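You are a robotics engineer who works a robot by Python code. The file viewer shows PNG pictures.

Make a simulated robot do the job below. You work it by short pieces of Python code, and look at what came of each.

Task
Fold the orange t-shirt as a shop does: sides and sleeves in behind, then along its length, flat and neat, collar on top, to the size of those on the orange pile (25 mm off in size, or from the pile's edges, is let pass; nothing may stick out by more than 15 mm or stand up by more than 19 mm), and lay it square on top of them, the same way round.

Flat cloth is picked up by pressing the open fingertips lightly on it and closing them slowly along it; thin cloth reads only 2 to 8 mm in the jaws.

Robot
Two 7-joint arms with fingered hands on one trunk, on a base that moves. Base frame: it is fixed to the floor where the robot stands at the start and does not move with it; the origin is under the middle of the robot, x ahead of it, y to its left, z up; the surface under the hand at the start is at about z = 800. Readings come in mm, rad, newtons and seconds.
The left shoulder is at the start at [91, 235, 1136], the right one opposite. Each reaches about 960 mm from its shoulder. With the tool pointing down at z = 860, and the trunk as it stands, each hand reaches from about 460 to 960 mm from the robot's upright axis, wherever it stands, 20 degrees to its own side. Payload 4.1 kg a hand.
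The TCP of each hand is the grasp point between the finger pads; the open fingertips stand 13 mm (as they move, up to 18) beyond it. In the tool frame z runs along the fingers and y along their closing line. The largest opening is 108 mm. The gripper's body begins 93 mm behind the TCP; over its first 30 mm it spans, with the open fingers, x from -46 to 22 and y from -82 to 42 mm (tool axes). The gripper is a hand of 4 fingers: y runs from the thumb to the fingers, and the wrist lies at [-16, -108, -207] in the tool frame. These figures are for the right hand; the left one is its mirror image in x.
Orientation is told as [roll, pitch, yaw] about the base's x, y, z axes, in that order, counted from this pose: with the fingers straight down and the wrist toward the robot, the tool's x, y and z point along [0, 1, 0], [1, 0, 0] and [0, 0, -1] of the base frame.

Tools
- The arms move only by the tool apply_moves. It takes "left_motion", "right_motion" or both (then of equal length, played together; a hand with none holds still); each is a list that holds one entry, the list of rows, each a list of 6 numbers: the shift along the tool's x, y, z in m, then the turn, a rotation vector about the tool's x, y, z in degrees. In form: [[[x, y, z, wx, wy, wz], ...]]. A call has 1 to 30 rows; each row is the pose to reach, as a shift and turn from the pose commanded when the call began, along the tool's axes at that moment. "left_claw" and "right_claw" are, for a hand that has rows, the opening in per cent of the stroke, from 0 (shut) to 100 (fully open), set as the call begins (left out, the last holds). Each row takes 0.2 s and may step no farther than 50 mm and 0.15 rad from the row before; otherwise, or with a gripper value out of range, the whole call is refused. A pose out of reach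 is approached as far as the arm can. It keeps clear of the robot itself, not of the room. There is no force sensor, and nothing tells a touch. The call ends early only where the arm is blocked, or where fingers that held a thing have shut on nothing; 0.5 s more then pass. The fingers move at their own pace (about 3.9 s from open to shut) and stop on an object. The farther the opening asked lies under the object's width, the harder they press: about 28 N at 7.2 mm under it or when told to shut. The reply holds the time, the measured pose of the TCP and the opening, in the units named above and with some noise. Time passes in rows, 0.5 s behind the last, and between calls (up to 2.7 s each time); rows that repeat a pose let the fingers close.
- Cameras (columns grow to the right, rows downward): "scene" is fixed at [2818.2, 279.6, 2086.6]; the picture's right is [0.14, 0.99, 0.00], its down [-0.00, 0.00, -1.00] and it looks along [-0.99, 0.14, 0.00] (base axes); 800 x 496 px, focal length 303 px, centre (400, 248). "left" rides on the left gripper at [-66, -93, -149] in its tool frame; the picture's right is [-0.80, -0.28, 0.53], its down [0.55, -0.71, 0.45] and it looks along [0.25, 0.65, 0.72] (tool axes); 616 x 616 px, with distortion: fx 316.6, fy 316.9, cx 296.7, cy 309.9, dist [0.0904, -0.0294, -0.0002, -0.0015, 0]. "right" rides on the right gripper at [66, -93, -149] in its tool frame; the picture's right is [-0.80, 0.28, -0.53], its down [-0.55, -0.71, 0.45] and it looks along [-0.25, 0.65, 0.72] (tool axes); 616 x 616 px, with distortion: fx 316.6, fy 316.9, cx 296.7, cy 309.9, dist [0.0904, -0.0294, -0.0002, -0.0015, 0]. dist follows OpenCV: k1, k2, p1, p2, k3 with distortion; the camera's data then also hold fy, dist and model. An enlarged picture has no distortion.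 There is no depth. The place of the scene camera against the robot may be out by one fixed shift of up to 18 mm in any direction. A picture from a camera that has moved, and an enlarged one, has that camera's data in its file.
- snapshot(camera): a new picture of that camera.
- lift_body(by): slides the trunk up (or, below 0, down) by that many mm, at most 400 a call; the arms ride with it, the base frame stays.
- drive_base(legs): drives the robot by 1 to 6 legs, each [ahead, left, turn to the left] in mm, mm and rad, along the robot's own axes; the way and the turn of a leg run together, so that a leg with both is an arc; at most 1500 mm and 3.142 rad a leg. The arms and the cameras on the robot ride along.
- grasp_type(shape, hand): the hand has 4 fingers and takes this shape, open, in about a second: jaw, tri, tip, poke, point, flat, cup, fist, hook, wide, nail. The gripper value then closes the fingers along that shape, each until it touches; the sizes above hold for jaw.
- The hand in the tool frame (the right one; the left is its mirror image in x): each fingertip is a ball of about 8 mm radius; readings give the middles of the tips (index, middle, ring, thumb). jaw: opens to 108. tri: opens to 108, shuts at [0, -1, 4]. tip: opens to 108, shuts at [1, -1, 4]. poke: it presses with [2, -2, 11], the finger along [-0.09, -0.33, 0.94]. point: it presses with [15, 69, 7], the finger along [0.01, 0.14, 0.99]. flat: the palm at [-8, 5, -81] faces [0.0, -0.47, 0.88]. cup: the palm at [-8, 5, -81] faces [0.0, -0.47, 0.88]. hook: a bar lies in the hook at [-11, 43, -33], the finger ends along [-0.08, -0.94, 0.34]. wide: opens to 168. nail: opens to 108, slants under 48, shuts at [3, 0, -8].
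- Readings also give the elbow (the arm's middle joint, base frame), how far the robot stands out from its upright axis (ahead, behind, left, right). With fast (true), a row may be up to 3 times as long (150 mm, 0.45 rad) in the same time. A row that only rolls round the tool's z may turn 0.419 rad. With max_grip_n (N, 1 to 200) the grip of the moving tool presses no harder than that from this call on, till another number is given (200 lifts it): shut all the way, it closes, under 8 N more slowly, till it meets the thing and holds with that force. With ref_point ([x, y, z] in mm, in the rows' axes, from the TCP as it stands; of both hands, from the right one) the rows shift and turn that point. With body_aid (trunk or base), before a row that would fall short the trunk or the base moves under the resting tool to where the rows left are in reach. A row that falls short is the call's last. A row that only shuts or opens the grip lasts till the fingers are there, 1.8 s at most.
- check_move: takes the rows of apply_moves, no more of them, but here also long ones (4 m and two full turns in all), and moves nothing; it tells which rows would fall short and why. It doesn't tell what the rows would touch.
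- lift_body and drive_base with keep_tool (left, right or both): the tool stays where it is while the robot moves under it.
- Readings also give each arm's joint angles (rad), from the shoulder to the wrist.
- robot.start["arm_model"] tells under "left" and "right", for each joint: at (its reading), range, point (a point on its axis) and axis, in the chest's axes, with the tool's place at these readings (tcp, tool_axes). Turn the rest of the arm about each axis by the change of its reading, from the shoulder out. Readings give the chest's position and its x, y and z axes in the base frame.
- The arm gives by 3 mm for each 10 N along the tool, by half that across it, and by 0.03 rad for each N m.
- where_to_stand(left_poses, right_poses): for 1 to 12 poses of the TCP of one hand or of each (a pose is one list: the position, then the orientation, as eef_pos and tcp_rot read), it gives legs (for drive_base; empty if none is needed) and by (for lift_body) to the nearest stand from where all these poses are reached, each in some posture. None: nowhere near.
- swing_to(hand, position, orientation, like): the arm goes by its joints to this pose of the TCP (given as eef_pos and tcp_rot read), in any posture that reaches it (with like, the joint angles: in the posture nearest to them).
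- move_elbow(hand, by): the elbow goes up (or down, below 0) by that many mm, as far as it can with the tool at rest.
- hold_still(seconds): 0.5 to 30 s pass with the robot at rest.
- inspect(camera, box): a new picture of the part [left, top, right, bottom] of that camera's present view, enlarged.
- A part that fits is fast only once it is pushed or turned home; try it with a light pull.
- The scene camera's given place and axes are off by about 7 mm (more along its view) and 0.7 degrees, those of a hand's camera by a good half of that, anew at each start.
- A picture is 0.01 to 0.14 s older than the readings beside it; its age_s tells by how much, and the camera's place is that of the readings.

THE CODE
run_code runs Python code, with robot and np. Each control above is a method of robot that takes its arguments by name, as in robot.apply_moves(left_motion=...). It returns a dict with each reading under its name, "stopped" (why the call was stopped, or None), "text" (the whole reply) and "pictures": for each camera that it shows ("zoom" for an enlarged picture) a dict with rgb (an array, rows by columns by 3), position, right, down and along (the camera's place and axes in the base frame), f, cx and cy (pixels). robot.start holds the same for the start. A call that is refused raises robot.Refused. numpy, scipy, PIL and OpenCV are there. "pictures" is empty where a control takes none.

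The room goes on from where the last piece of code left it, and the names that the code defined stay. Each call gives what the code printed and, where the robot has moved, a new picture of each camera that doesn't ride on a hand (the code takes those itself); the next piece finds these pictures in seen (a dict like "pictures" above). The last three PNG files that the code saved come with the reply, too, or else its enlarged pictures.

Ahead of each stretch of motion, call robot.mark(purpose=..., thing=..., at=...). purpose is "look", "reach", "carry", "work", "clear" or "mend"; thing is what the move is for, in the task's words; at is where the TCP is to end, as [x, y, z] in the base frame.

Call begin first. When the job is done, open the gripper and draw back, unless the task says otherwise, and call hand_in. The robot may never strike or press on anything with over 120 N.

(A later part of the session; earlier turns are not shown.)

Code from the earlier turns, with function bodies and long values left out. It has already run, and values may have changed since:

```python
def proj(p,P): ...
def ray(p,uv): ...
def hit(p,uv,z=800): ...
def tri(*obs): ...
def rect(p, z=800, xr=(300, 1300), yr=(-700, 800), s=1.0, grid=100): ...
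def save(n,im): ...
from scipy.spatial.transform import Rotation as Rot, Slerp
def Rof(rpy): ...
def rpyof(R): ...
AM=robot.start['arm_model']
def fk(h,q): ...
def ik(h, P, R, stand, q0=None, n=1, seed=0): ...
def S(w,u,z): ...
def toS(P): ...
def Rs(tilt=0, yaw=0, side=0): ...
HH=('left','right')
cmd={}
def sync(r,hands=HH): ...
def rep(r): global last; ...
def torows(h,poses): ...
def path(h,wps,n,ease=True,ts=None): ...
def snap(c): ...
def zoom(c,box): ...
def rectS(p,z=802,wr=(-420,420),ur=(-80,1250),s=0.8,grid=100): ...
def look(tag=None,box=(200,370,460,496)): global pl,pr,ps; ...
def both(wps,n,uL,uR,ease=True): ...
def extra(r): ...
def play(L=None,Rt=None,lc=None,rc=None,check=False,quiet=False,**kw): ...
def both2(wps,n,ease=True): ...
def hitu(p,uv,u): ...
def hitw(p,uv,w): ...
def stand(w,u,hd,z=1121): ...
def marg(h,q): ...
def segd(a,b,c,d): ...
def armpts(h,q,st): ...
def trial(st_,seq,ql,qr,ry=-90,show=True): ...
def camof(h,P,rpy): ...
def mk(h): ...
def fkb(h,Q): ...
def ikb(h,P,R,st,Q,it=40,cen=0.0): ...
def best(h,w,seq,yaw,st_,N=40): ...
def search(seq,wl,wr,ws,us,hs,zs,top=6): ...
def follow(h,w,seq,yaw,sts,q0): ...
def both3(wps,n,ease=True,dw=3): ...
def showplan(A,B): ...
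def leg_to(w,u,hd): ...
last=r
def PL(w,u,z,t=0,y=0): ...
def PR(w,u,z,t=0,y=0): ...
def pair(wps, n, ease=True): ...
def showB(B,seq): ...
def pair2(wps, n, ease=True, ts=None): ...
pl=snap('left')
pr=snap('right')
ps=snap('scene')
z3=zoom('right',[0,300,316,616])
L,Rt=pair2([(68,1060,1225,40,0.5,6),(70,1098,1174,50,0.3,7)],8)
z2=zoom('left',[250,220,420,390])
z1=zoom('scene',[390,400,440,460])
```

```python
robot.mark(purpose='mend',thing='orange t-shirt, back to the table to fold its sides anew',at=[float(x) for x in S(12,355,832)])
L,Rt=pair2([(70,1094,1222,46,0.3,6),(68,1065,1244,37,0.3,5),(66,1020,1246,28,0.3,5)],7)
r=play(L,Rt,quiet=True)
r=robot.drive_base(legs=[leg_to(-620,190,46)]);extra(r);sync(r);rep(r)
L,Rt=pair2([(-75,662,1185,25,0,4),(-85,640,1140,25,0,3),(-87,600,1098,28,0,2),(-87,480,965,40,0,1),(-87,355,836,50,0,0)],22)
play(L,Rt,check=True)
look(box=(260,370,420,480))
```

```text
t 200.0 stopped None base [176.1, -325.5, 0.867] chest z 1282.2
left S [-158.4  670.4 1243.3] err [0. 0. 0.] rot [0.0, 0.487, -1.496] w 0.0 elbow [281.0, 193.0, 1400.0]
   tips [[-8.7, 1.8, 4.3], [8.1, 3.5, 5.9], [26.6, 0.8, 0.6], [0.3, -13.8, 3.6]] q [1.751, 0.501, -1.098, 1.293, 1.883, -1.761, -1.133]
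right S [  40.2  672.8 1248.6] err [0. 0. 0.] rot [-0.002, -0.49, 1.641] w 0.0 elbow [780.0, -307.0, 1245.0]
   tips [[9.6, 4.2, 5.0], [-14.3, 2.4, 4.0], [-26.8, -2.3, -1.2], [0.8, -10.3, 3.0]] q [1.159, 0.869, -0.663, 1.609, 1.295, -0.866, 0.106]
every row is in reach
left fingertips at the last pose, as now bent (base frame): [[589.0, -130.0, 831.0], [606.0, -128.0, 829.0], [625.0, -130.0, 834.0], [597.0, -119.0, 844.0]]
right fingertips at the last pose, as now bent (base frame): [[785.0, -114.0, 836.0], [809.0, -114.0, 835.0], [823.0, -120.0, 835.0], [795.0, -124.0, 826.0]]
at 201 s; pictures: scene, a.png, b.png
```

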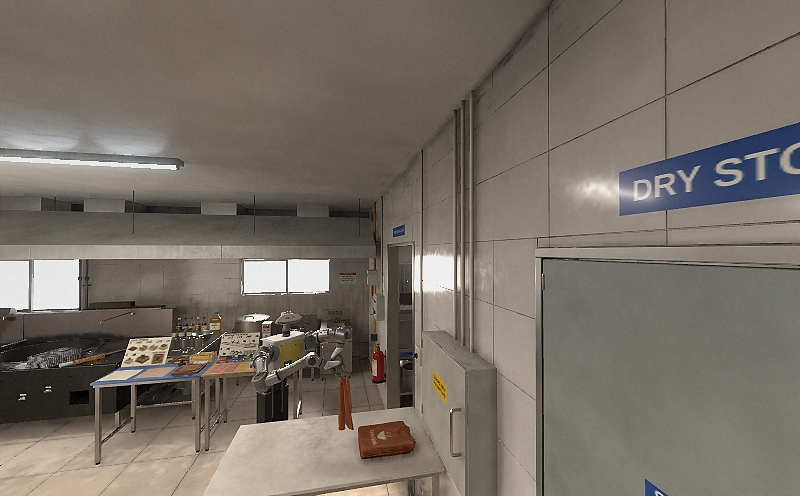

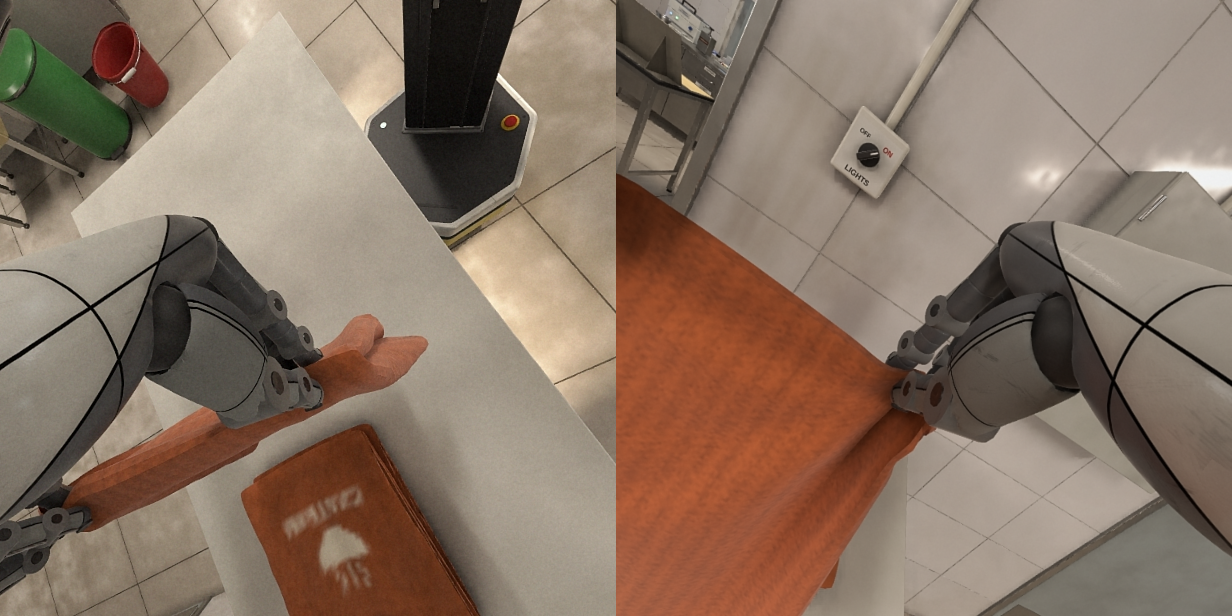

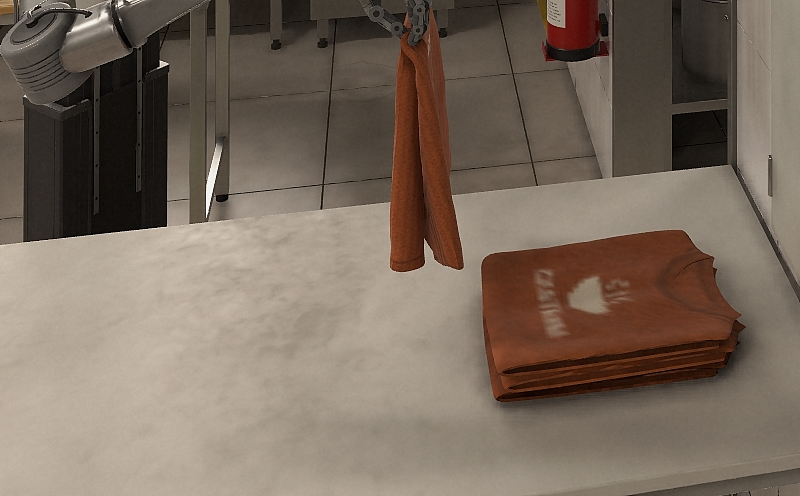

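```python
r=play(L,Rt)
look(box=(260,390,400,480))
```

```text
t 208.6 stopped None base [176.2, -325.4, 0.867] chest z 1282.3
left S [-185.6  354.6  835.7] err [ 0.9 -0.4 -0.3] rot [0.002, 0.869, -1.501] w 0.0 elbow [391.0, 20.0, 1157.0]
   tips [[-8.7, 1.8, 4.3], [8.1, 3.5, 5.9], [26.6, 0.8, 0.6], [-0.2, -15.4, 5.2]] q [1.323, -0.197, -1.691, 1.445, 1.147, -1.471, -0.374]
right S [ 13.1 354.6 836.4] err [ 0.7 -0.4  0.4] rot [0.002, -0.869, 1.632] w 0.0 elbow [734.0, -563.0, 1140.0]
   tips [[9.6, 4.2, 5.0], [-14.3, 2.4, 4.0], [-26.8, -2.3, -1.2], [0.8, -10.3, 3.0]] q [0.368, 1.211, -1.292, 1.639, 0.93, 0.768, 0.049]
at 209 s; pictures: scene, a.png, b.png
```

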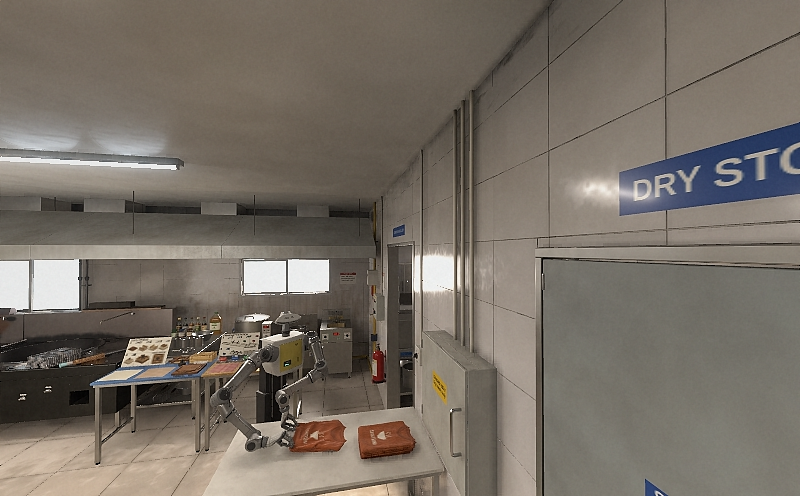

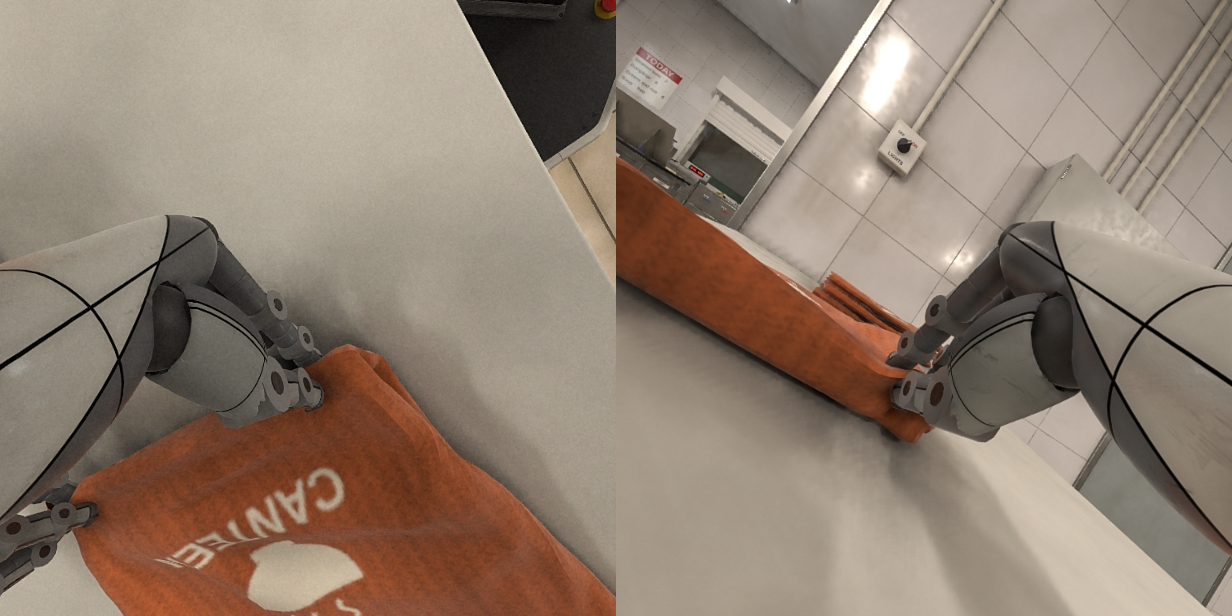

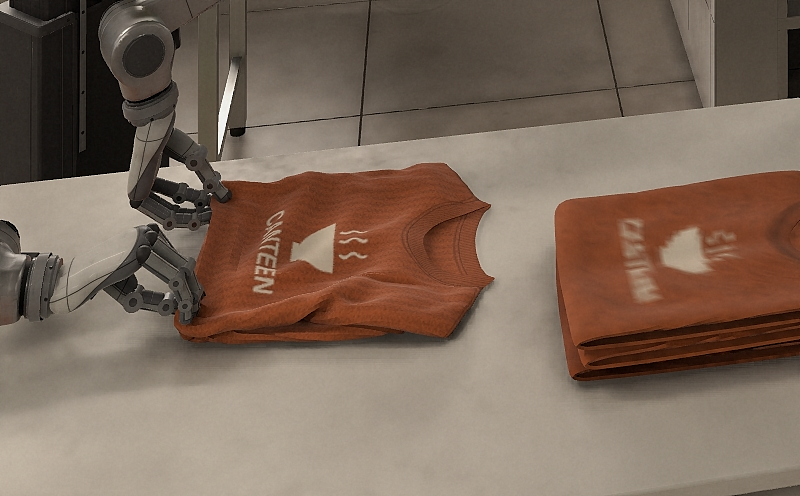

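```python
zs=zoom('scene',[280,410,360,460])
save('a',zs['rgb'])
save('b',rectS(zs,z=815,wr=(-330,150),ur=(280,780),s=1.6,grid=50))
for h in HH: print(h,np.array(AM[h]['range']).round(2).tolist(),AM[h]['at'])
print(robot.start['text'][:1500])
```

```text
left [[-1.15, 2.97], [-0.4, 2.57], [-2.57, 2.57], [0.03, 2.51], [-2.86, 2.86], [-2.01, 2.01], [-3.0, 3.0]] [1.29346, 1.1767, -0.81734, 2.35009, 1.2137, -1.68075, 1.38021]
right [[-1.15, 2.97], [-0.4, 2.57], [-2.57, 2.57], [0.03, 2.51], [-2.86, 2.86], [-2.01, 2.01], [-3.0, 3.0]] [0.84998, 1.41668, -0.37472, 1.83085, -1.82509, 1.43885, -2.57942]
clock: 0.0
left_eef_pos: [571.2, 194.5, 1076.1]
left_tcp_rot: [-0.002, 0.0, 0.002]
left_gripper_width: 107.4
left_shape: jaw
left_fingertips: [[-9.0, 61.3, 3.9], [10.5, 62.0, 3.9], [28.0, 63.2, -0.1], [6.7, -61.4, 2.0]]
left_joint angles: [1.293, 1.176, -0.817, 2.351, 1.213, -1.681, 1.381]
left_elbow: [349.0, 517.0, 1170.0]
right_eef_pos: [588.4, -370.3, 1042.6]
right_tcp_rot: [0.002, 0.002, 0.0]
right_gripper_width: 107.8
right_shape: jaw
right_fingertips: [[9.7, 61.0, 4.1], [-10.1, 62.3, 3.3], [-27.3, 61.6, 0.7], [-6.5, -61.4, 2.1]]
right_joint angles: [0.85, 1.417, -0.375, 1.831, -1.826, 1.438, -2.58]
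right_elbow: [240.0, -589.0, 1137.0]
trunk travel left (down, up): [-628.0, 312.0]
robot x, y, heading: [0.5, -2.7, -0.002]
stands out: [670.0, 290.0, 590.0, 670.0]
chest position: [4.2, -0.7, 1121.1]
chest axes: [[1.0, 0.0, -0.0037], [0.0, 1.0, 0.0007], [0.0037, -0.0007, 1.0]]
at 209 s; pictures: a.png, b.png
```

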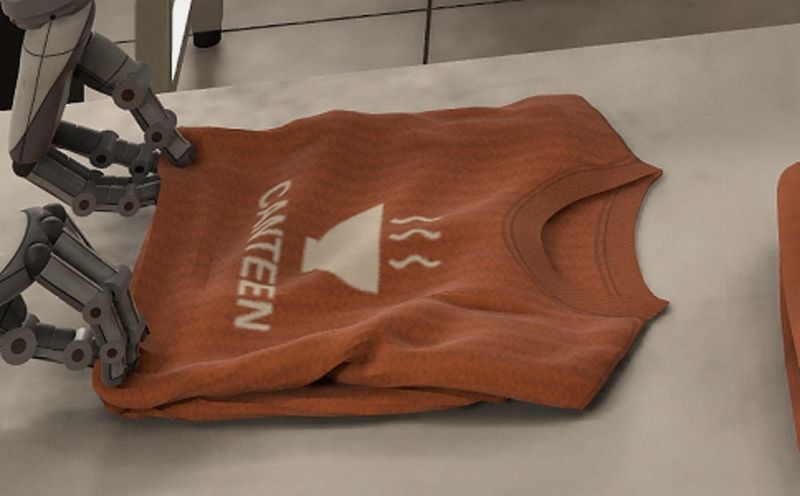

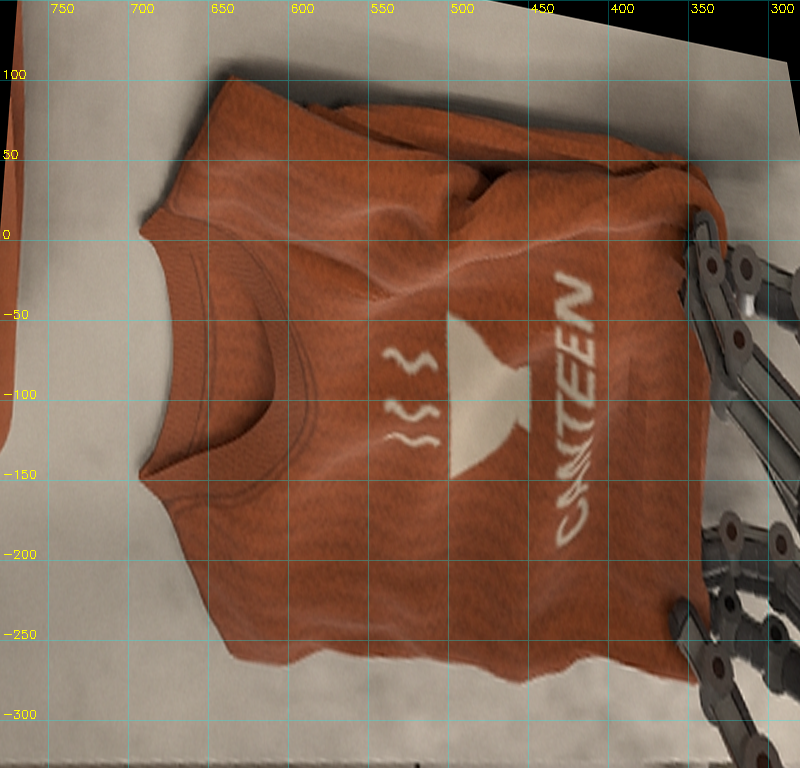

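```python
def reachtest(h,seq,st_,q0):
    Q=np.array([q0],float);out=[]
    for (w,u,z,t,y,s) in seq:
        Q,err,m,pts=ikb(h,S(w,u,z),Rs(t,y,s),stand(*st_),Q,it=70,cen=0.15);out.append('%d/%.2f'%(round(float(err[0])),float(m[0])))
    return out
seqR=[(0,500,950,0,0,0),(75,632,813,0,0,0),(70,480,1000,0,15,20),(60,250,980,0,30,35),(50,70,900,0,35,40),(120,45,1150,5,25,30),(230,45,1335,15,20,25),(0,45,1080,25,10,15),(-265,45,825,45,0,0),(0,70,813,0,0,0),(200,150,813,0,0,0),(-250,150,825,50,0,0)]
seqL=[(-50,720,1000,0,0,0),(60,620,813,0,0,0),(120,655,1150,5,0,0),(230,655,1335,15,0,0),(0,655,1080,25,0,0),(-265,655,825,45,0,0),(0,670,813,0,0,0),(100,680,813,0,0,0),(-130,680,825,50,0,0)]
for bw in (-660,-700,-740):
    for cz in (1130,1200,1282):
        print(bw,cz,'R',reachtest('right',seqR,(bw,360,0,cz),[0.85,1.42,-0.37,1.83,1.31,-1.44,0.56]))
        print('         L',reachtest('left',seqL,(bw,360,0,cz),AM['left']['at']))
```

```text
-660 1130 R ['0/0.45', '77/0.03', '1975/0.03', '47/0.03', '243/0.03', '193/0.03', '418/0.03', '0/0.19', '0/0.05', '0/0.44', '0/0.23', '286/0.03']
         L ['0/0.33', '0/0.75', '0/0.61', '8/0.24', '648/0.03', '323/0.03', '0/0.46', '0/0.55', '257/0.03']
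-660 1200 R ['0/0.47', '52/0.03', '0/0.49', '0/0.35', '0/0.54', '0/0.55', '203/0.03', '0/0.13', '0/0.04', '782/0.03', '1070/0.03', '180/0.03']
         L ['0/0.33', '0/0.85', '0/0.67', '0/0.78', '0/0.26', '0/0.34', '0/0.65', '0/1.03', '0/0.60']
-660 1282 R ['0/0.54', '130/0.09', '0/0.42', '0/0.42', '0/0.53', '0/0.58', '141/0.03', '0/0.12', '0/0.58', '0/0.82', '0/0.61', '0/0.65']
         L ['0/0.39', '0/1.03', '0/0.77', '0/0.84', '0/0.32', '0/0.60', '0/0.82', '0/1.21', '0/0.66']
-700 1130 R ['0/0.49', '79/0.17', '0/0.65', '0/0.69', '0/0.59', '0/0.40', '140/0.53', '0/0.50', '0/0.19', '0/0.70', '0/0.66', '0/0.22']
         L ['0/0.46', '0/0.90', '0/0.65', '67/0.03', '547/0.03', '429/0.03', '344/0.03', '0/0.32', '1/0.03']
-700 1200 R ['0/0.53', '123/0.17', '0/0.52', '0/0.73', '0/0.63', '0/0.67', '120/0.65', '0/0.50', '0/0.39', '0/0.80', '0/0.36', '0/0.42']
         L ['0/0.46', '0/1.00', '0/0.72', '18/0.38', '0/0.39', '0/0.36', '0/0.74', '0/0.70', '0/0.65']
-700 1282 R ['0/0.54', '183/0.18', '0/0.43', '0/0.40', '70/0.03', '0/0.48', '201/0.03', '0/0.65', '0/0.66', '0/0.95', '93/0.58', '0/0.56']
         L ['0/0.51', '0/1.11', '0/0.82', '0/0.69', '0/0.45', '0/0.64', '0/0.96', '0/1.06', '0/0.66']
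-740 1130 R ['0/0.55', '111/0.06', '803/0.03', '154/0.03', '427/0.03', '404/0.03', '616/0.03', '0/0.07', '0/0.06', '0/0.37', '185/0.03', '118/0.03']
         L ['0/0.60', '0/0.96', '0/0.71', '116/0.07', '486/0.03', '428/0.03', '0/0.47', '0/0.12', '1/0.03']
-740 1200 R ['0/0.55', '146/0.03', '838/0.03', '192/0.03', '663/0.03', '405/0.03', '618/0.03', '0/0.06', '0/0.03', '0/0.38', '235/0.03', '123/0.03']
         L ['0/0.60', '0/1.06', '0/0.77', '77/0.17', '429/0.03', '403/0.03', '0/0.38', '0/0.04', '17/0.03']
-740 1282 R ['0/0.49', '225/0.03', '856/0.03', '280/0.03', '568/0.03', '479/0.03', '604/0.03', '3/0.03', '24/0.03', '0/0.39', '274/0.03', '124/0.03']
         L ['0/0.65', '0/1.02', '0/0.87', '45/0.17', '876/0.03', '331/0.03', '132/0.03', '99/0.03', '30/0.03']
at 209 s; pictures: none, as the robot has not moved
```

```python
qR=last['right_joint angles'];qL=last['left_joint angles']
for y0 in (0,20,45):
    seq=[(10,320,880,45,90,0),(30,450,950,20,60,0),(60,600,900,0,y0,0),(75,632,813,0,y0,0),(70,480,1000,0,y0+10,20),(60,250,980,0,y0+10,35),(50,70,900,0,y0+10,40)]
    print(y0,reachtest('right',seq,(-620,190,46,1282),qR))
seq=[(-190,330,880,-45,-90,0),(-230,420,980,-20,-70,0),(-240,600,1040,0,-30,0),(-230,700,1050,0,10,0),(-260,760,1050,0,40,0)]
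print('L',reachtest('left',seq,(-620,190,46,1282),qL))
for bw in (-640,-670):
  for cz in (1240,1282):
    seqR=[(50,70,900,0,10,40),(120,45,1150,10,5,20),(235,45,1335,25,0,0),(0,45,1080,30,0,0),(-265,45,825,45,0,0),(0,70,813,0,0,0),(200,150,813,0,0,0),(-250,150,825,50,0,0)]
    print(bw,cz,'R',reachtest('right',seqR,(bw,350,0,cz),[0.85,1.42,-0.37,1.83,1.31,-1.44,0.56]))
    seqL=[(-50,720,1000,0,0,0),(60,620,813,0,0,0),(120,655,1150,10,0,0),(235,655,1335,25,0,0),(0,655,1080,30,0,0),(-265,655,825,45,0,0),(0,670,813,0,0,0),(100,680,813,0,0,0),(-130,680,825,50,0,0)]
    print('         L',reachtest('left',seqL,(bw,350,0,cz),AM['left']['at']))
```

```text
0 ['0/0.70', '26/0.03', '554/0.03', '0/0.50', '0/0.52', '0/0.26', '0/0.35']
20 ['0/0.70', '26/0.03', '581/0.03', '610/0.03', '296/0.03', '0/0.11', '0/0.52']
45 ['0/0.70', '26/0.03', '406/0.03', '399/0.03', '0/0.11', '0/0.31', '0/0.46']
L ['0/0.23', '0/0.55', '0/0.43', '0/0.48', '0/0.47']
-640 1240 R ['0/0.93', '0/0.81', '0/0.86', '0/0.23', '0/0.47', '0/0.66', '0/0.89', '0/0.50']
         L ['0/0.30', '0/0.86', '0/0.72', '0/0.89', '0/0.23', '0/0.46', '0/0.67', '0/1.03', '0/0.70']
-640 1282 R ['0/1.01', '0/0.81', '0/0.90', '0/0.28', '0/0.60', '0/0.75', '0/0.79', '0/0.64']
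         L ['0/0.34', '0/0.95', '0/0.71', '0/0.93', '0/0.28', '0/0.59', '0/0.77', '0/1.13', '0/0.60']
-670 1240 R ['0/1.06', '0/0.94', '0/0.93', '0/0.32', '0/0.49', '0/0.76', '0/0.66', '0/0.52']
         L ['0/0.39', '0/0.97', '0/0.79', '0/0.95', '0/0.32', '0/0.49', '0/0.77', '0/1.16', '0/0.76']
-670 1282 R ['0/1.14', '0/0.93', '0/0.96', '0/0.37', '0/0.63', '0/0.85', '0/0.39', '0/0.66']
         L ['0/0.43', '0/1.07', '0/0.84', '0/0.99', '0/0.36', '0/0.62', '0/0.86', '0/1.21', '0/0.60']
at 209 s; pictures: none, as the robot has not moved
```

```python
def G(w,u,z,t=0,y=0,s=0): return (S(w,u,z),Rs(t,y,s))
ts=np.array([0,0.12,0.25,0.5,0.76,1.0])
Lp=path('left',[G(-186,330,857,-50,-90),G(-192,325,915,-36,-88),G(-240,450,1010,-14,-55),G(-310,690,1030,0,-3),G(-356,880,1000,0,46)],27,ts=ts)
Rp=path('right',[G(12,330,857,50,90),G(14,318,905,36,90),G(25,400,965,8,80),G(48,535,960,0,38),G(66,622,900,0,0)],27,ts=ts)
Lc=[cmd['left']]*3+Lp;Rc=[cmd['right']]*3+Rp
play(Lc,Rc,check=True)
for seq in (Lc,Rc):
    print(max(np.linalg.norm(a[0]-b[0]) for a,b in zip(seq,seq[1:])),max(Rot.from_matrix(a[1]@b[1].T).magnitude() for a,b in zip(seq,seq[1:])))
```

```text
every row is in reach
left fingertips at the last pose, as now bent (base frame): [[403.0, 377.0, 996.0], [391.0, 389.0, 994.0], [375.0, 400.0, 999.0], [385.0, 370.0, 995.0]]
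right fingertips at the last pose, as now bent (base frame): [[836.0, 161.0, 895.0], [835.0, 136.0, 896.0], [832.0, 123.0, 901.0], [822.0, 151.0, 897.0]]
48.48080104957213 0.1709246821327514
26.542979897663397 0.1359173313772521
at 209 s; pictures: scene
```

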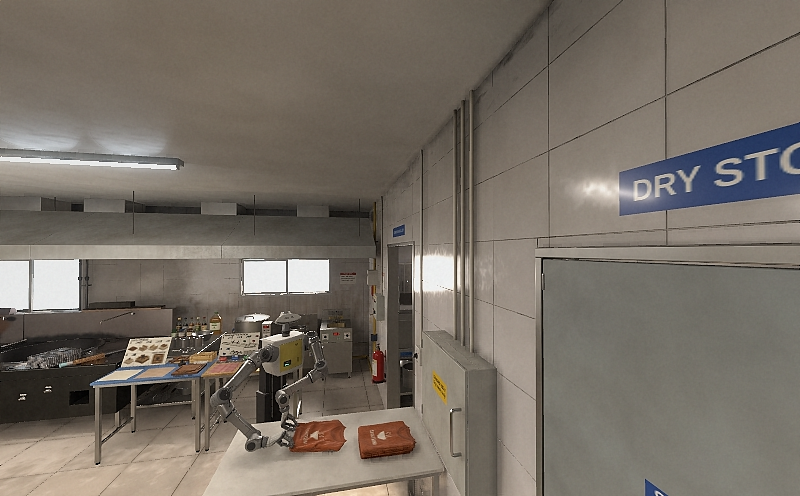

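```python
robot.mark(purpose='mend',thing='orange t-shirt, let go and take its far shoulder to open it face down',at=[float(x) for x in S(66,622,900)])
Lp=path('left',[G(-186,330,857,-50,-90),G(-192,325,915,-36,-88),G(-240,450,1010,-14,-55),G(-310,690,1030,0,-3),G(-356,880,1000,0,46)],33,ts=ts)
Rp=path('right',[G(12,330,857,50,90),G(14,318,905,36,90),G(25,400,965,8,80),G(48,535,960,0,38),G(66,622,900,0,0)],33,ts=ts)
print(max(Rot.from_matrix(a[1]@b[1].T).magnitude() for a,b in zip(Lp,Lp[1:])))
r=play([cmd['left']]*3+Lp[:8],[cmd['right']]*3+Rp[:8],lc=21,rc=21,quiet=True)
r=play(Lp[8:],Rp[8:],lc=44,rc=44)
look(box=(260,390,400,480))
save('c',rectS(pr,z=810,wr=(-150,200),ur=(450,800),s=2,grid=50))
```

```text
0.14005500183077843
t 218.4 stopped None base [176.2, -325.4, 0.867] chest z 1283.1
left S [-355.8  879.2  999.9] err [ 0.2 -0.7 -0.1] rot [-0.004, -0.002, 0.866] w 47.6 elbow [-29.0, 256.0, 1186.0]
   tips [[-9.3, 31.6, 4.4], [9.8, 32.4, 4.4], [28.2, 31.9, -0.1], [2.8, -32.5, 2.8]] q [0.813, 1.075, -0.923, 1.963, 0.717, -1.216, 1.082]
right S [ 66.4 622.  899.5] err [ 0.4 -0.  -0.5] rot [-0.003, 0.004, 0.066] w 45.2 elbow [651.0, -205.0, 1072.0]
   tips [[9.1, 30.4, 5.0], [-9.0, 31.0, 4.1], [-27.9, 31.4, 0.1], [-3.3, -32.8, 3.3]] q [0.888, 0.309, -0.735, 1.134, 0.162, -1.585, 1.485]
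at 218 s; pictures: scene, a.png, b.png, c.png
```

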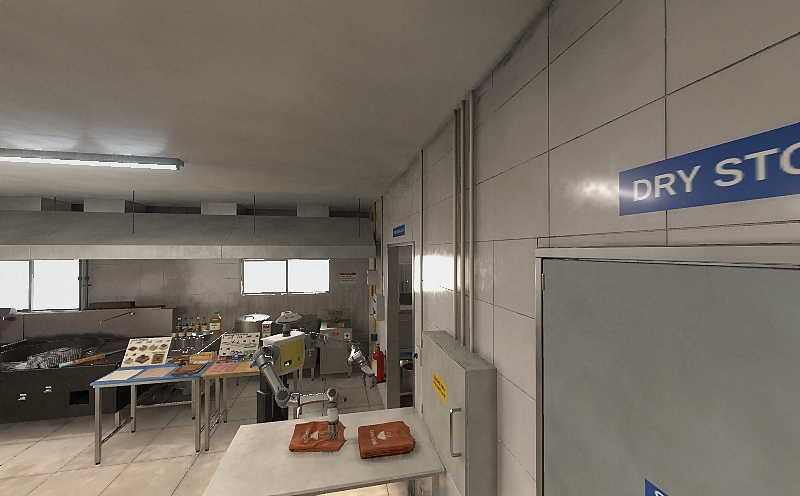

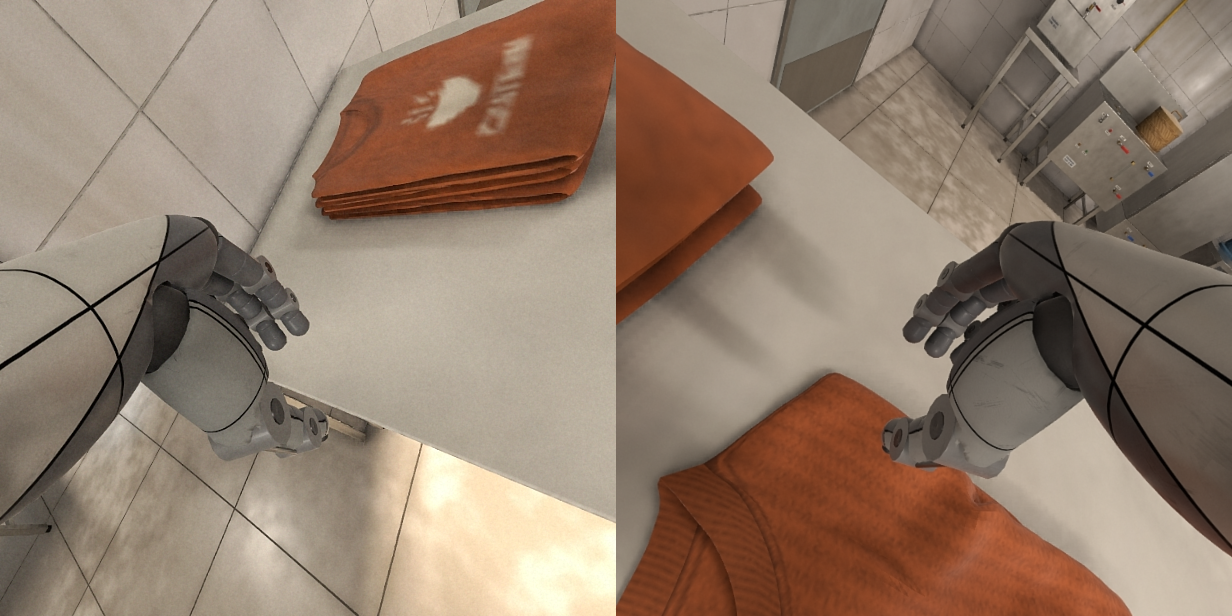

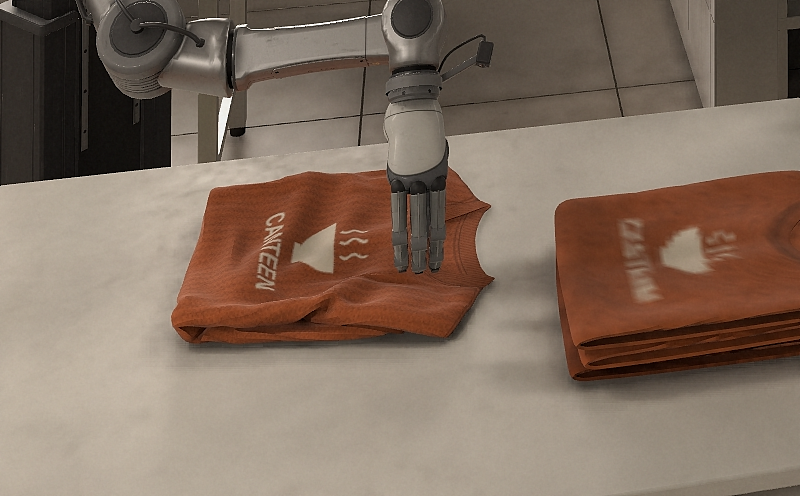

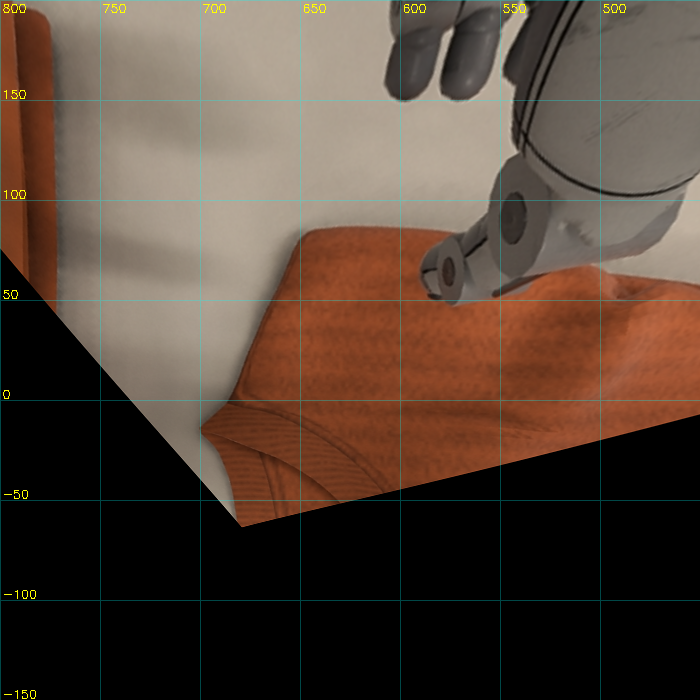

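```python
robot.mark(purpose='mend',thing='orange t-shirt, pinch its far shoulder',at=[float(x) for x in S(62,633,813)])
Rp=path('right',[G(62,633,840),G(62,633,812.5)],7)
r=play(None,Rp,rc=44)
r=play(None,[cmd['right']]*2,rc=0)
robot.mark(purpose='mend',thing='orange t-shirt, open it face down',at=[float(x) for x in S(50,60,900)])
Rp=path('right',[G(60,610,870,0,0,3),G(55,480,1000,0,6,18),G(52,330,1030,0,10,30),G(50,180,985,0,10,38),G(50,60,900,0,10,40)],24)
play(None,Rp,check=True)
r=play(None,Rp[:6])
look(box=(260,390,400,480))
```

```text
t 220.3 stopped None base [176.2, -325.4, 0.867] chest z 1282.1
left S [-356.5  878.7 1000.8] err [-0.4 -1.3  0.8] rot [-0.004, -0.003, 0.866] w 47.6 elbow [-29.0, 257.0, 1190.0]
   tips [[-9.3, 31.6, 4.4], [9.8, 32.4, 4.4], [28.2, 31.9, -0.1], [2.8, -32.5, 2.8]] q [0.827, 1.084, -0.941, 1.965, 0.721, -1.208, 1.093]
right S [ 62.4 632.8 816. ] err [ 0.4 -0.1  3.5] rot [-0.004, 0.005, 0.068] w 45.9 elbow [625.1, -188.0, 1061.0]
   tips [[9.1, 30.4, 5.0], [-9.0, 31.0, 4.1], [-27.9, 31.4, 0.1], [-3.3, -32.8, 3.3]] q [0.885, 0.227, -0.826, 0.873, 0.157, -1.363, 1.559]
t 223.3 stopped None base [176.2, -325.4, 0.867] chest z 1281.9
left S [-356.2  879.2 1000.2] err [-0.1 -0.8  0.2] rot [-0.004, -0.002, 0.866] w 47.6 elbow [-29.0, 257.0, 1190.0]
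   tips [[-9.3, 31.6, 4.4], [9.8, 32.4, 4.4], [28.2, 31.9, -0.1], [2.8, -32.5, 2.8]] q [0.827, 1.084, -0.941, 1.963, 0.723, -1.208, 1.093]
right S [ 62.7 633.6 815.5] err [0.7 0.7 3. ] rot [-0.002, 0.004, 0.068] w 0.0 elbow [624.0, -188.0, 1061.0]
   tips [[8.4, -1.2, 3.1], [-9.4, 2.9, 4.9], [-28.7, 1.7, 1.1], [0.1, -17.0, 3.4]] q [0.885, 0.227, -0.827, 0.873, 0.154, -1.361, 1.562]
every row is in reach
right fingertips at the last pose, as now bent (base frame): [[849.0, -404.0, 903.0], [855.0, -414.0, 891.0], [858.0, -431.0, 881.0], [835.0, -414.0, 898.0]]
t 225.4 stopped None base [176.2, -325.4, 0.867] chest z 1282.1
left S [-355.5  879.6  999.6] err [ 0.5 -0.3 -0.4] rot [-0.004, -0.002, 0.866] w 47.6 elbow [-29.0, 257.0, 1190.0]
   tips [[-9.3, 31.6, 4.4], [9.8, 32.4, 4.4], [28.2, 31.9, -0.1], [2.8, -32.5, 2.8]] q [0.827, 1.084, -0.941, 1.963, 0.723, -1.206, 1.091]
right S [ 58.6 564.7 933.6] err [ 0.7 -0.7  0. ] rot [0.154, 0.002, 0.106] w 0.0 elbow [678.0, -291.0, 1040.0]
   tips [[9.6, -1.0, 3.2], [-8.4, 3.3, 5.6], [-28.7, 1.7, 1.1], [0.1, -17.0, 3.4]] q [0.705, 0.468, -0.637, 1.567, 0.162, -1.635, 1.501]
at 226 s; pictures: scene, a.png, b.png
```

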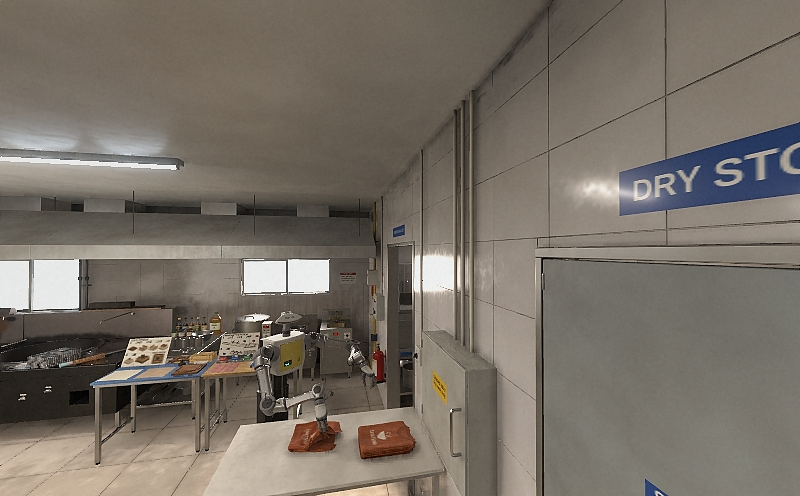

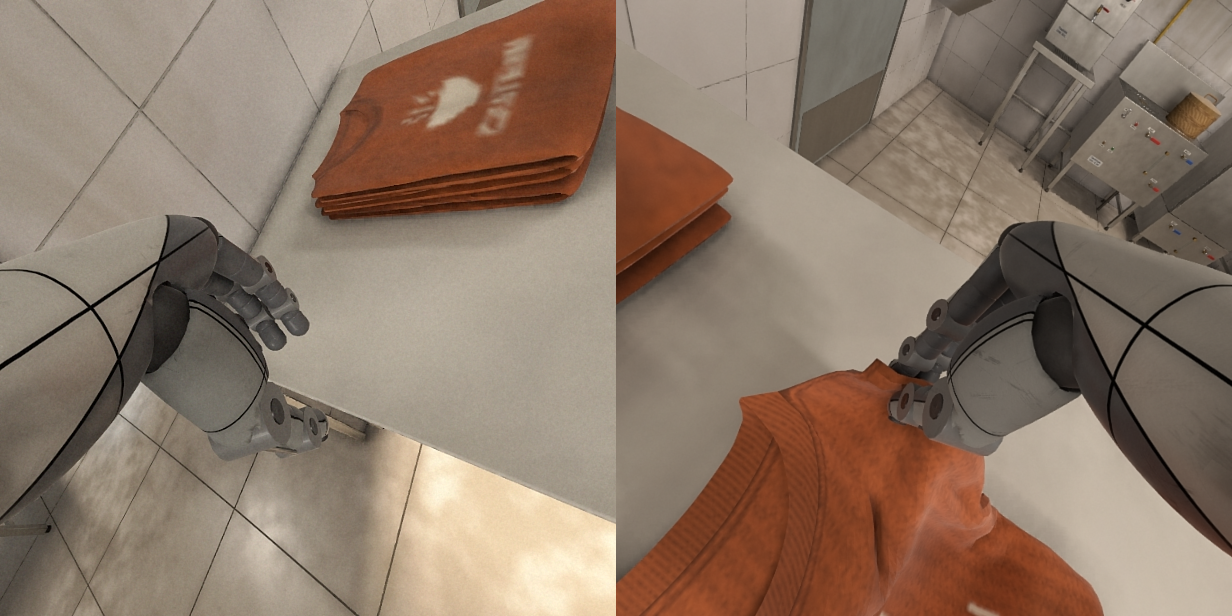

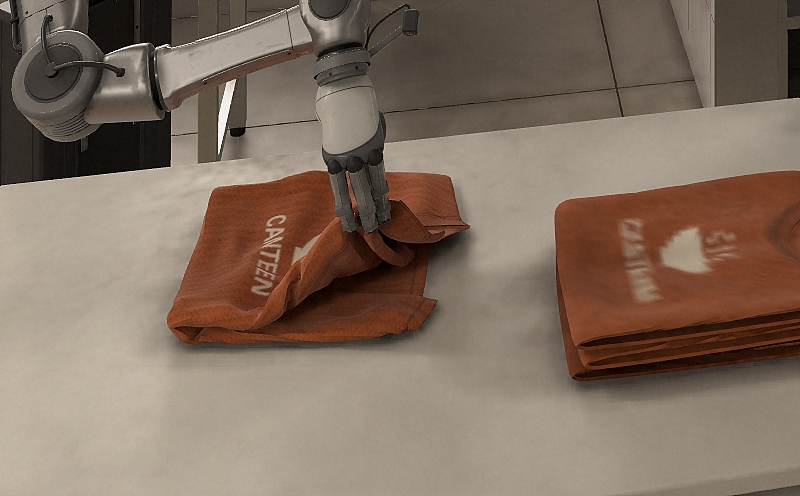

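```python
r=play(None,Rp[6:])
look(box=(220,390,380,490))
```

```text
t 230.6 stopped None base [176.2, -325.4, 0.867] chest z 1282.1
left S [-354.8  878.3 1000.3] err [ 1.3 -1.6  0.3] rot [-0.002, -0.002, 0.866] w 47.6 elbow [-27.0, 257.0, 1189.0]
   tips [[-9.3, 31.6, 4.4], [9.8, 32.4, 4.4], [28.2, 31.9, -0.1], [2.8, -32.5, 2.8]] q [0.829, 1.079, -0.942, 1.955, 0.724, -1.204, 1.087]
right S [ 50.   59.2 900.2] err [ 0.1 -0.8  0.2] rot [0.693, -0.002, 0.239] w 0.0 elbow [471.0, -732.0, 1056.0]
   tips [[8.2, -0.6, 3.1], [-8.0, 3.6, 4.7], [-28.3, 0.6, 0.3], [0.1, -17.0, 3.4]] q [-0.623, 0.73, 0.48, 2.077, 1.155, -0.775, 0.623]
at 231 s; pictures: scene, a.png, b.png
```

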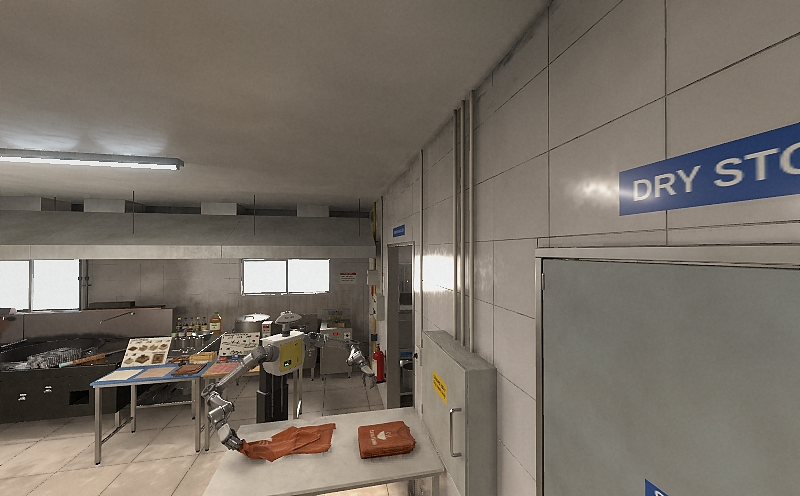

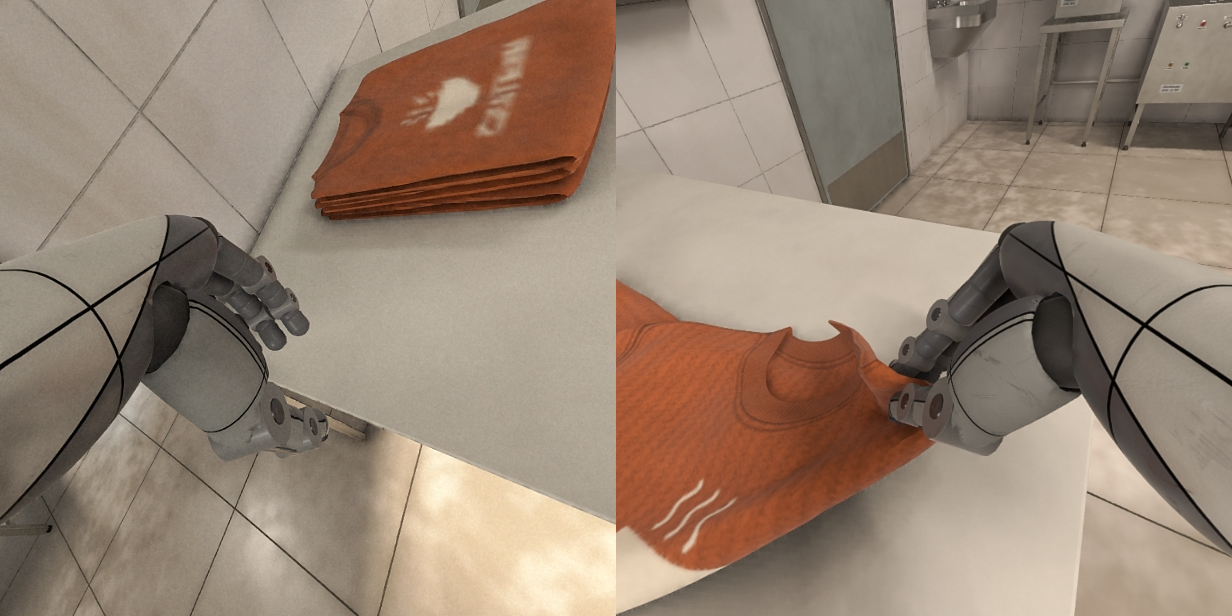

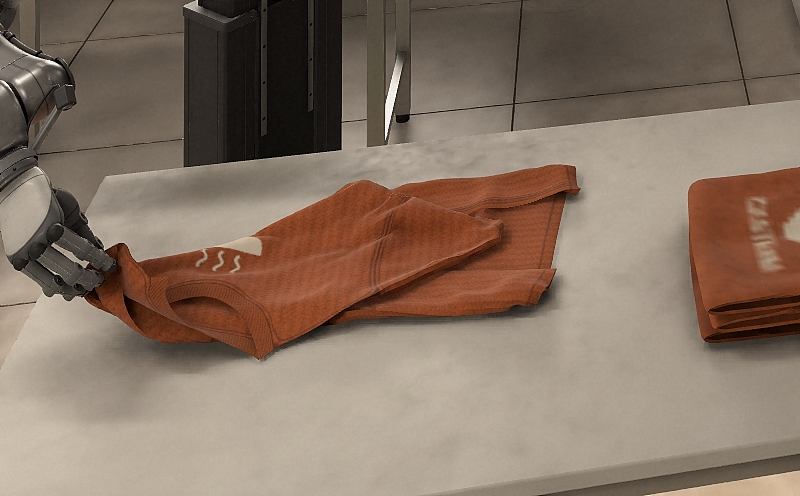

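```python
robot.mark(purpose='mend',thing='orange t-shirt, take the far corner of its hem',at=[float(x) for x in S(35,580,815)])
r=robot.drive_base(legs=[leg_to(-650,350,0)],keep_tool='right');extra(r);sync(r);rep(r)
look(box=(220,390,380,490))
save('c',rectS(pl,z=810,wr=(-250,200),ur=(300,800),s=1.5,grid=50))
```

```text
t 239.1 stopped None base [135.7, -164.5, 0.063] chest z 1282.1
left S [  26.8  642.9 1000.2] err [0. 0. 0.] rot [-0.003, -0.002, 0.065] w 47.6 elbow [408.0, 388.0, 1190.0]
   tips [[-9.3, 31.6, 4.4], [9.8, 32.4, 4.4], [28.2, 31.9, -0.1], [2.8, -32.5, 2.8]] q [0.827, 1.084, -0.941, 1.963, 0.723, -1.206, 1.091]
right S [ 49.6  63.2 900.2] err [0. 0. 0.] rot [0.698, -0.002, 0.244] w 0.0 elbow [435.0, -609.0, 1040.0]
   tips [[8.2, -0.6, 3.1], [-8.0, 3.6, 4.7], [-28.3, 0.6, 0.3], [0.1, -17.0, 3.4]] q [0.482, 0.705, -0.248, 1.454, 1.356, -1.038, 0.218]
at 240 s; pictures: scene, a.png, b.png, c.png
```

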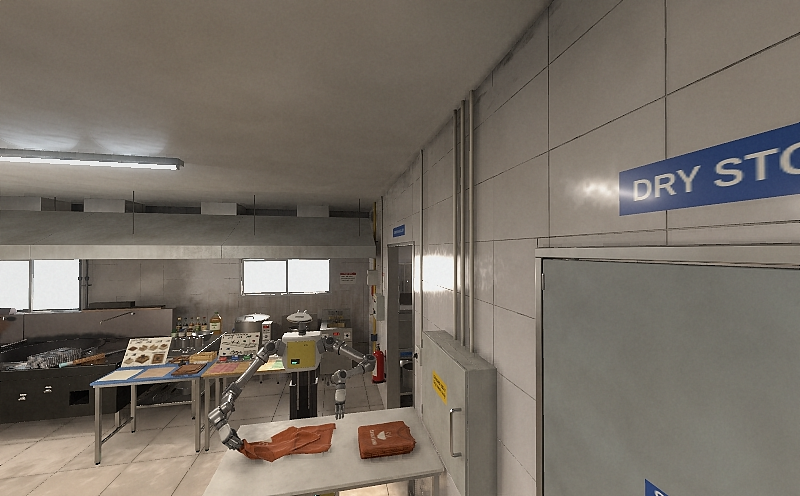

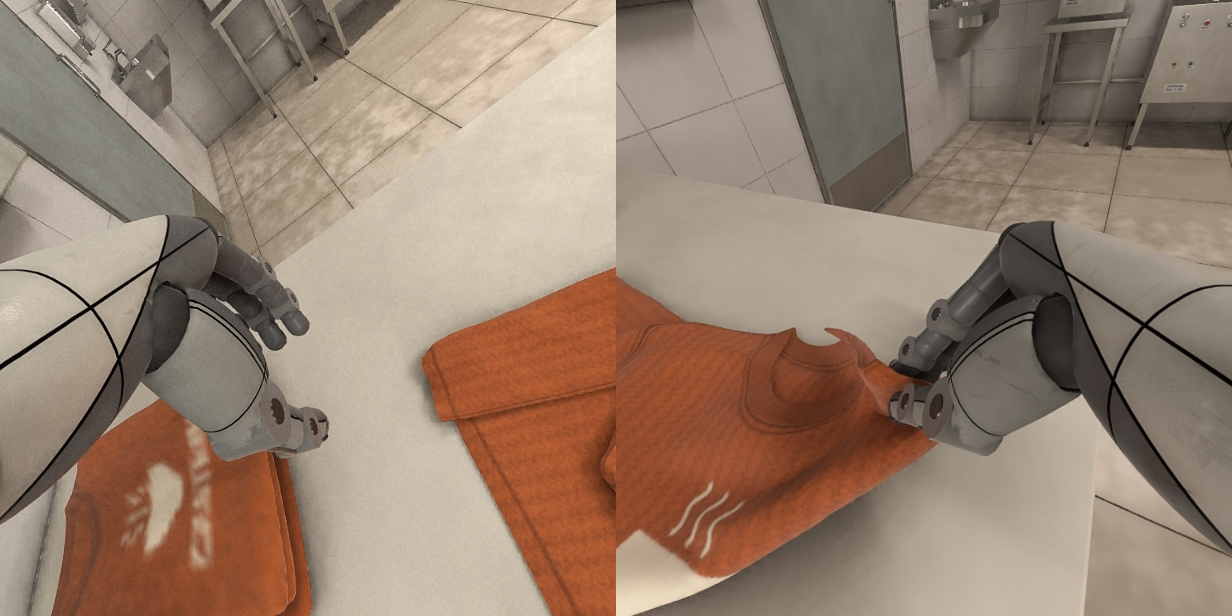

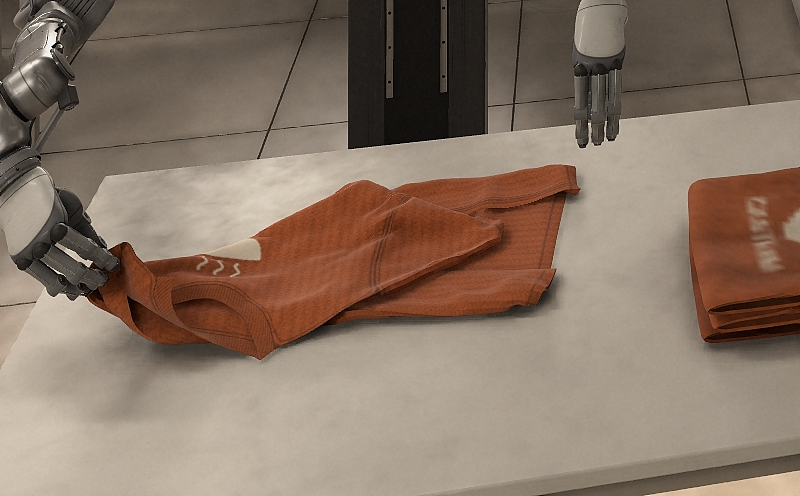

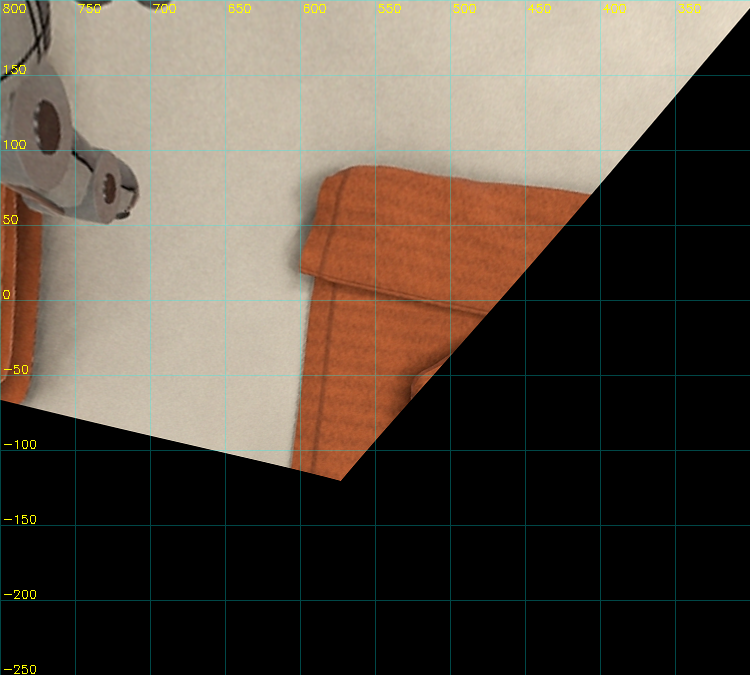

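```python
robot.mark(purpose='mend',thing='orange t-shirt, pinch the far corner of its hem',at=[float(x) for x in S(66,557,814)])
Lp=path('left',[G(62,565,870,0,3),G(66,557,835,0,5),G(66,557,813.5,0,5)],10)
r=play(Lp,None,lc=44,quiet=True);print(toS(r['left_eef_pos']))
r=play([cmd['left']]*2,None,lc=0,quiet=True);print(r['left_gripper_width'],r['left_fingertips'])
robot.mark(purpose='mend',thing='orange t-shirt, lift it by the far side to open the near side',at=[float(x) for x in S(235,52,1362)])
ts=np.array([0,0.14,0.42,0.72,1])
Lp=path('left',[G(70,590,890,0,3),G(115,635,1040,8,0,-6),G(185,645,1210,18,0,-8),G(235,645,1362,25,0,-8)],20,ts=ts)
Rp=path('right',[G(60,55,935,0,8,34),G(115,52,1040,8,4,22),G(185,52,1210,18,0,12),G(235,52,1362,25,0,8)],20,ts=ts)
play(Lp,Rp,check=True)
r=play(Lp[:10],Rp[:10],quiet=True)
look(box=(200,370,400,494))
```

```text
[ 65.6 556.3 815.6]
0.0 [[-10.5, 2.2, 3.7], [6.5, 3.9, 5.4], [28.1, 0.2, 0.3], [0.2, -13.6, 3.2]]
every row is in reach
left fingertips at the last pose, as now bent (base frame): [[1002.0, 175.0, 1360.0], [1005.0, 192.0, 1358.0], [999.0, 213.0, 1358.0], [988.0, 185.0, 1354.0]]
right fingertips at the last pose, as now bent (base frame): [[1036.0, -399.0, 1360.0], [1042.0, -415.0, 1358.0], [1041.0, -435.0, 1358.0], [1022.0, -408.0, 1352.0]]
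at 249 s; pictures: scene, a.png, b.png
```

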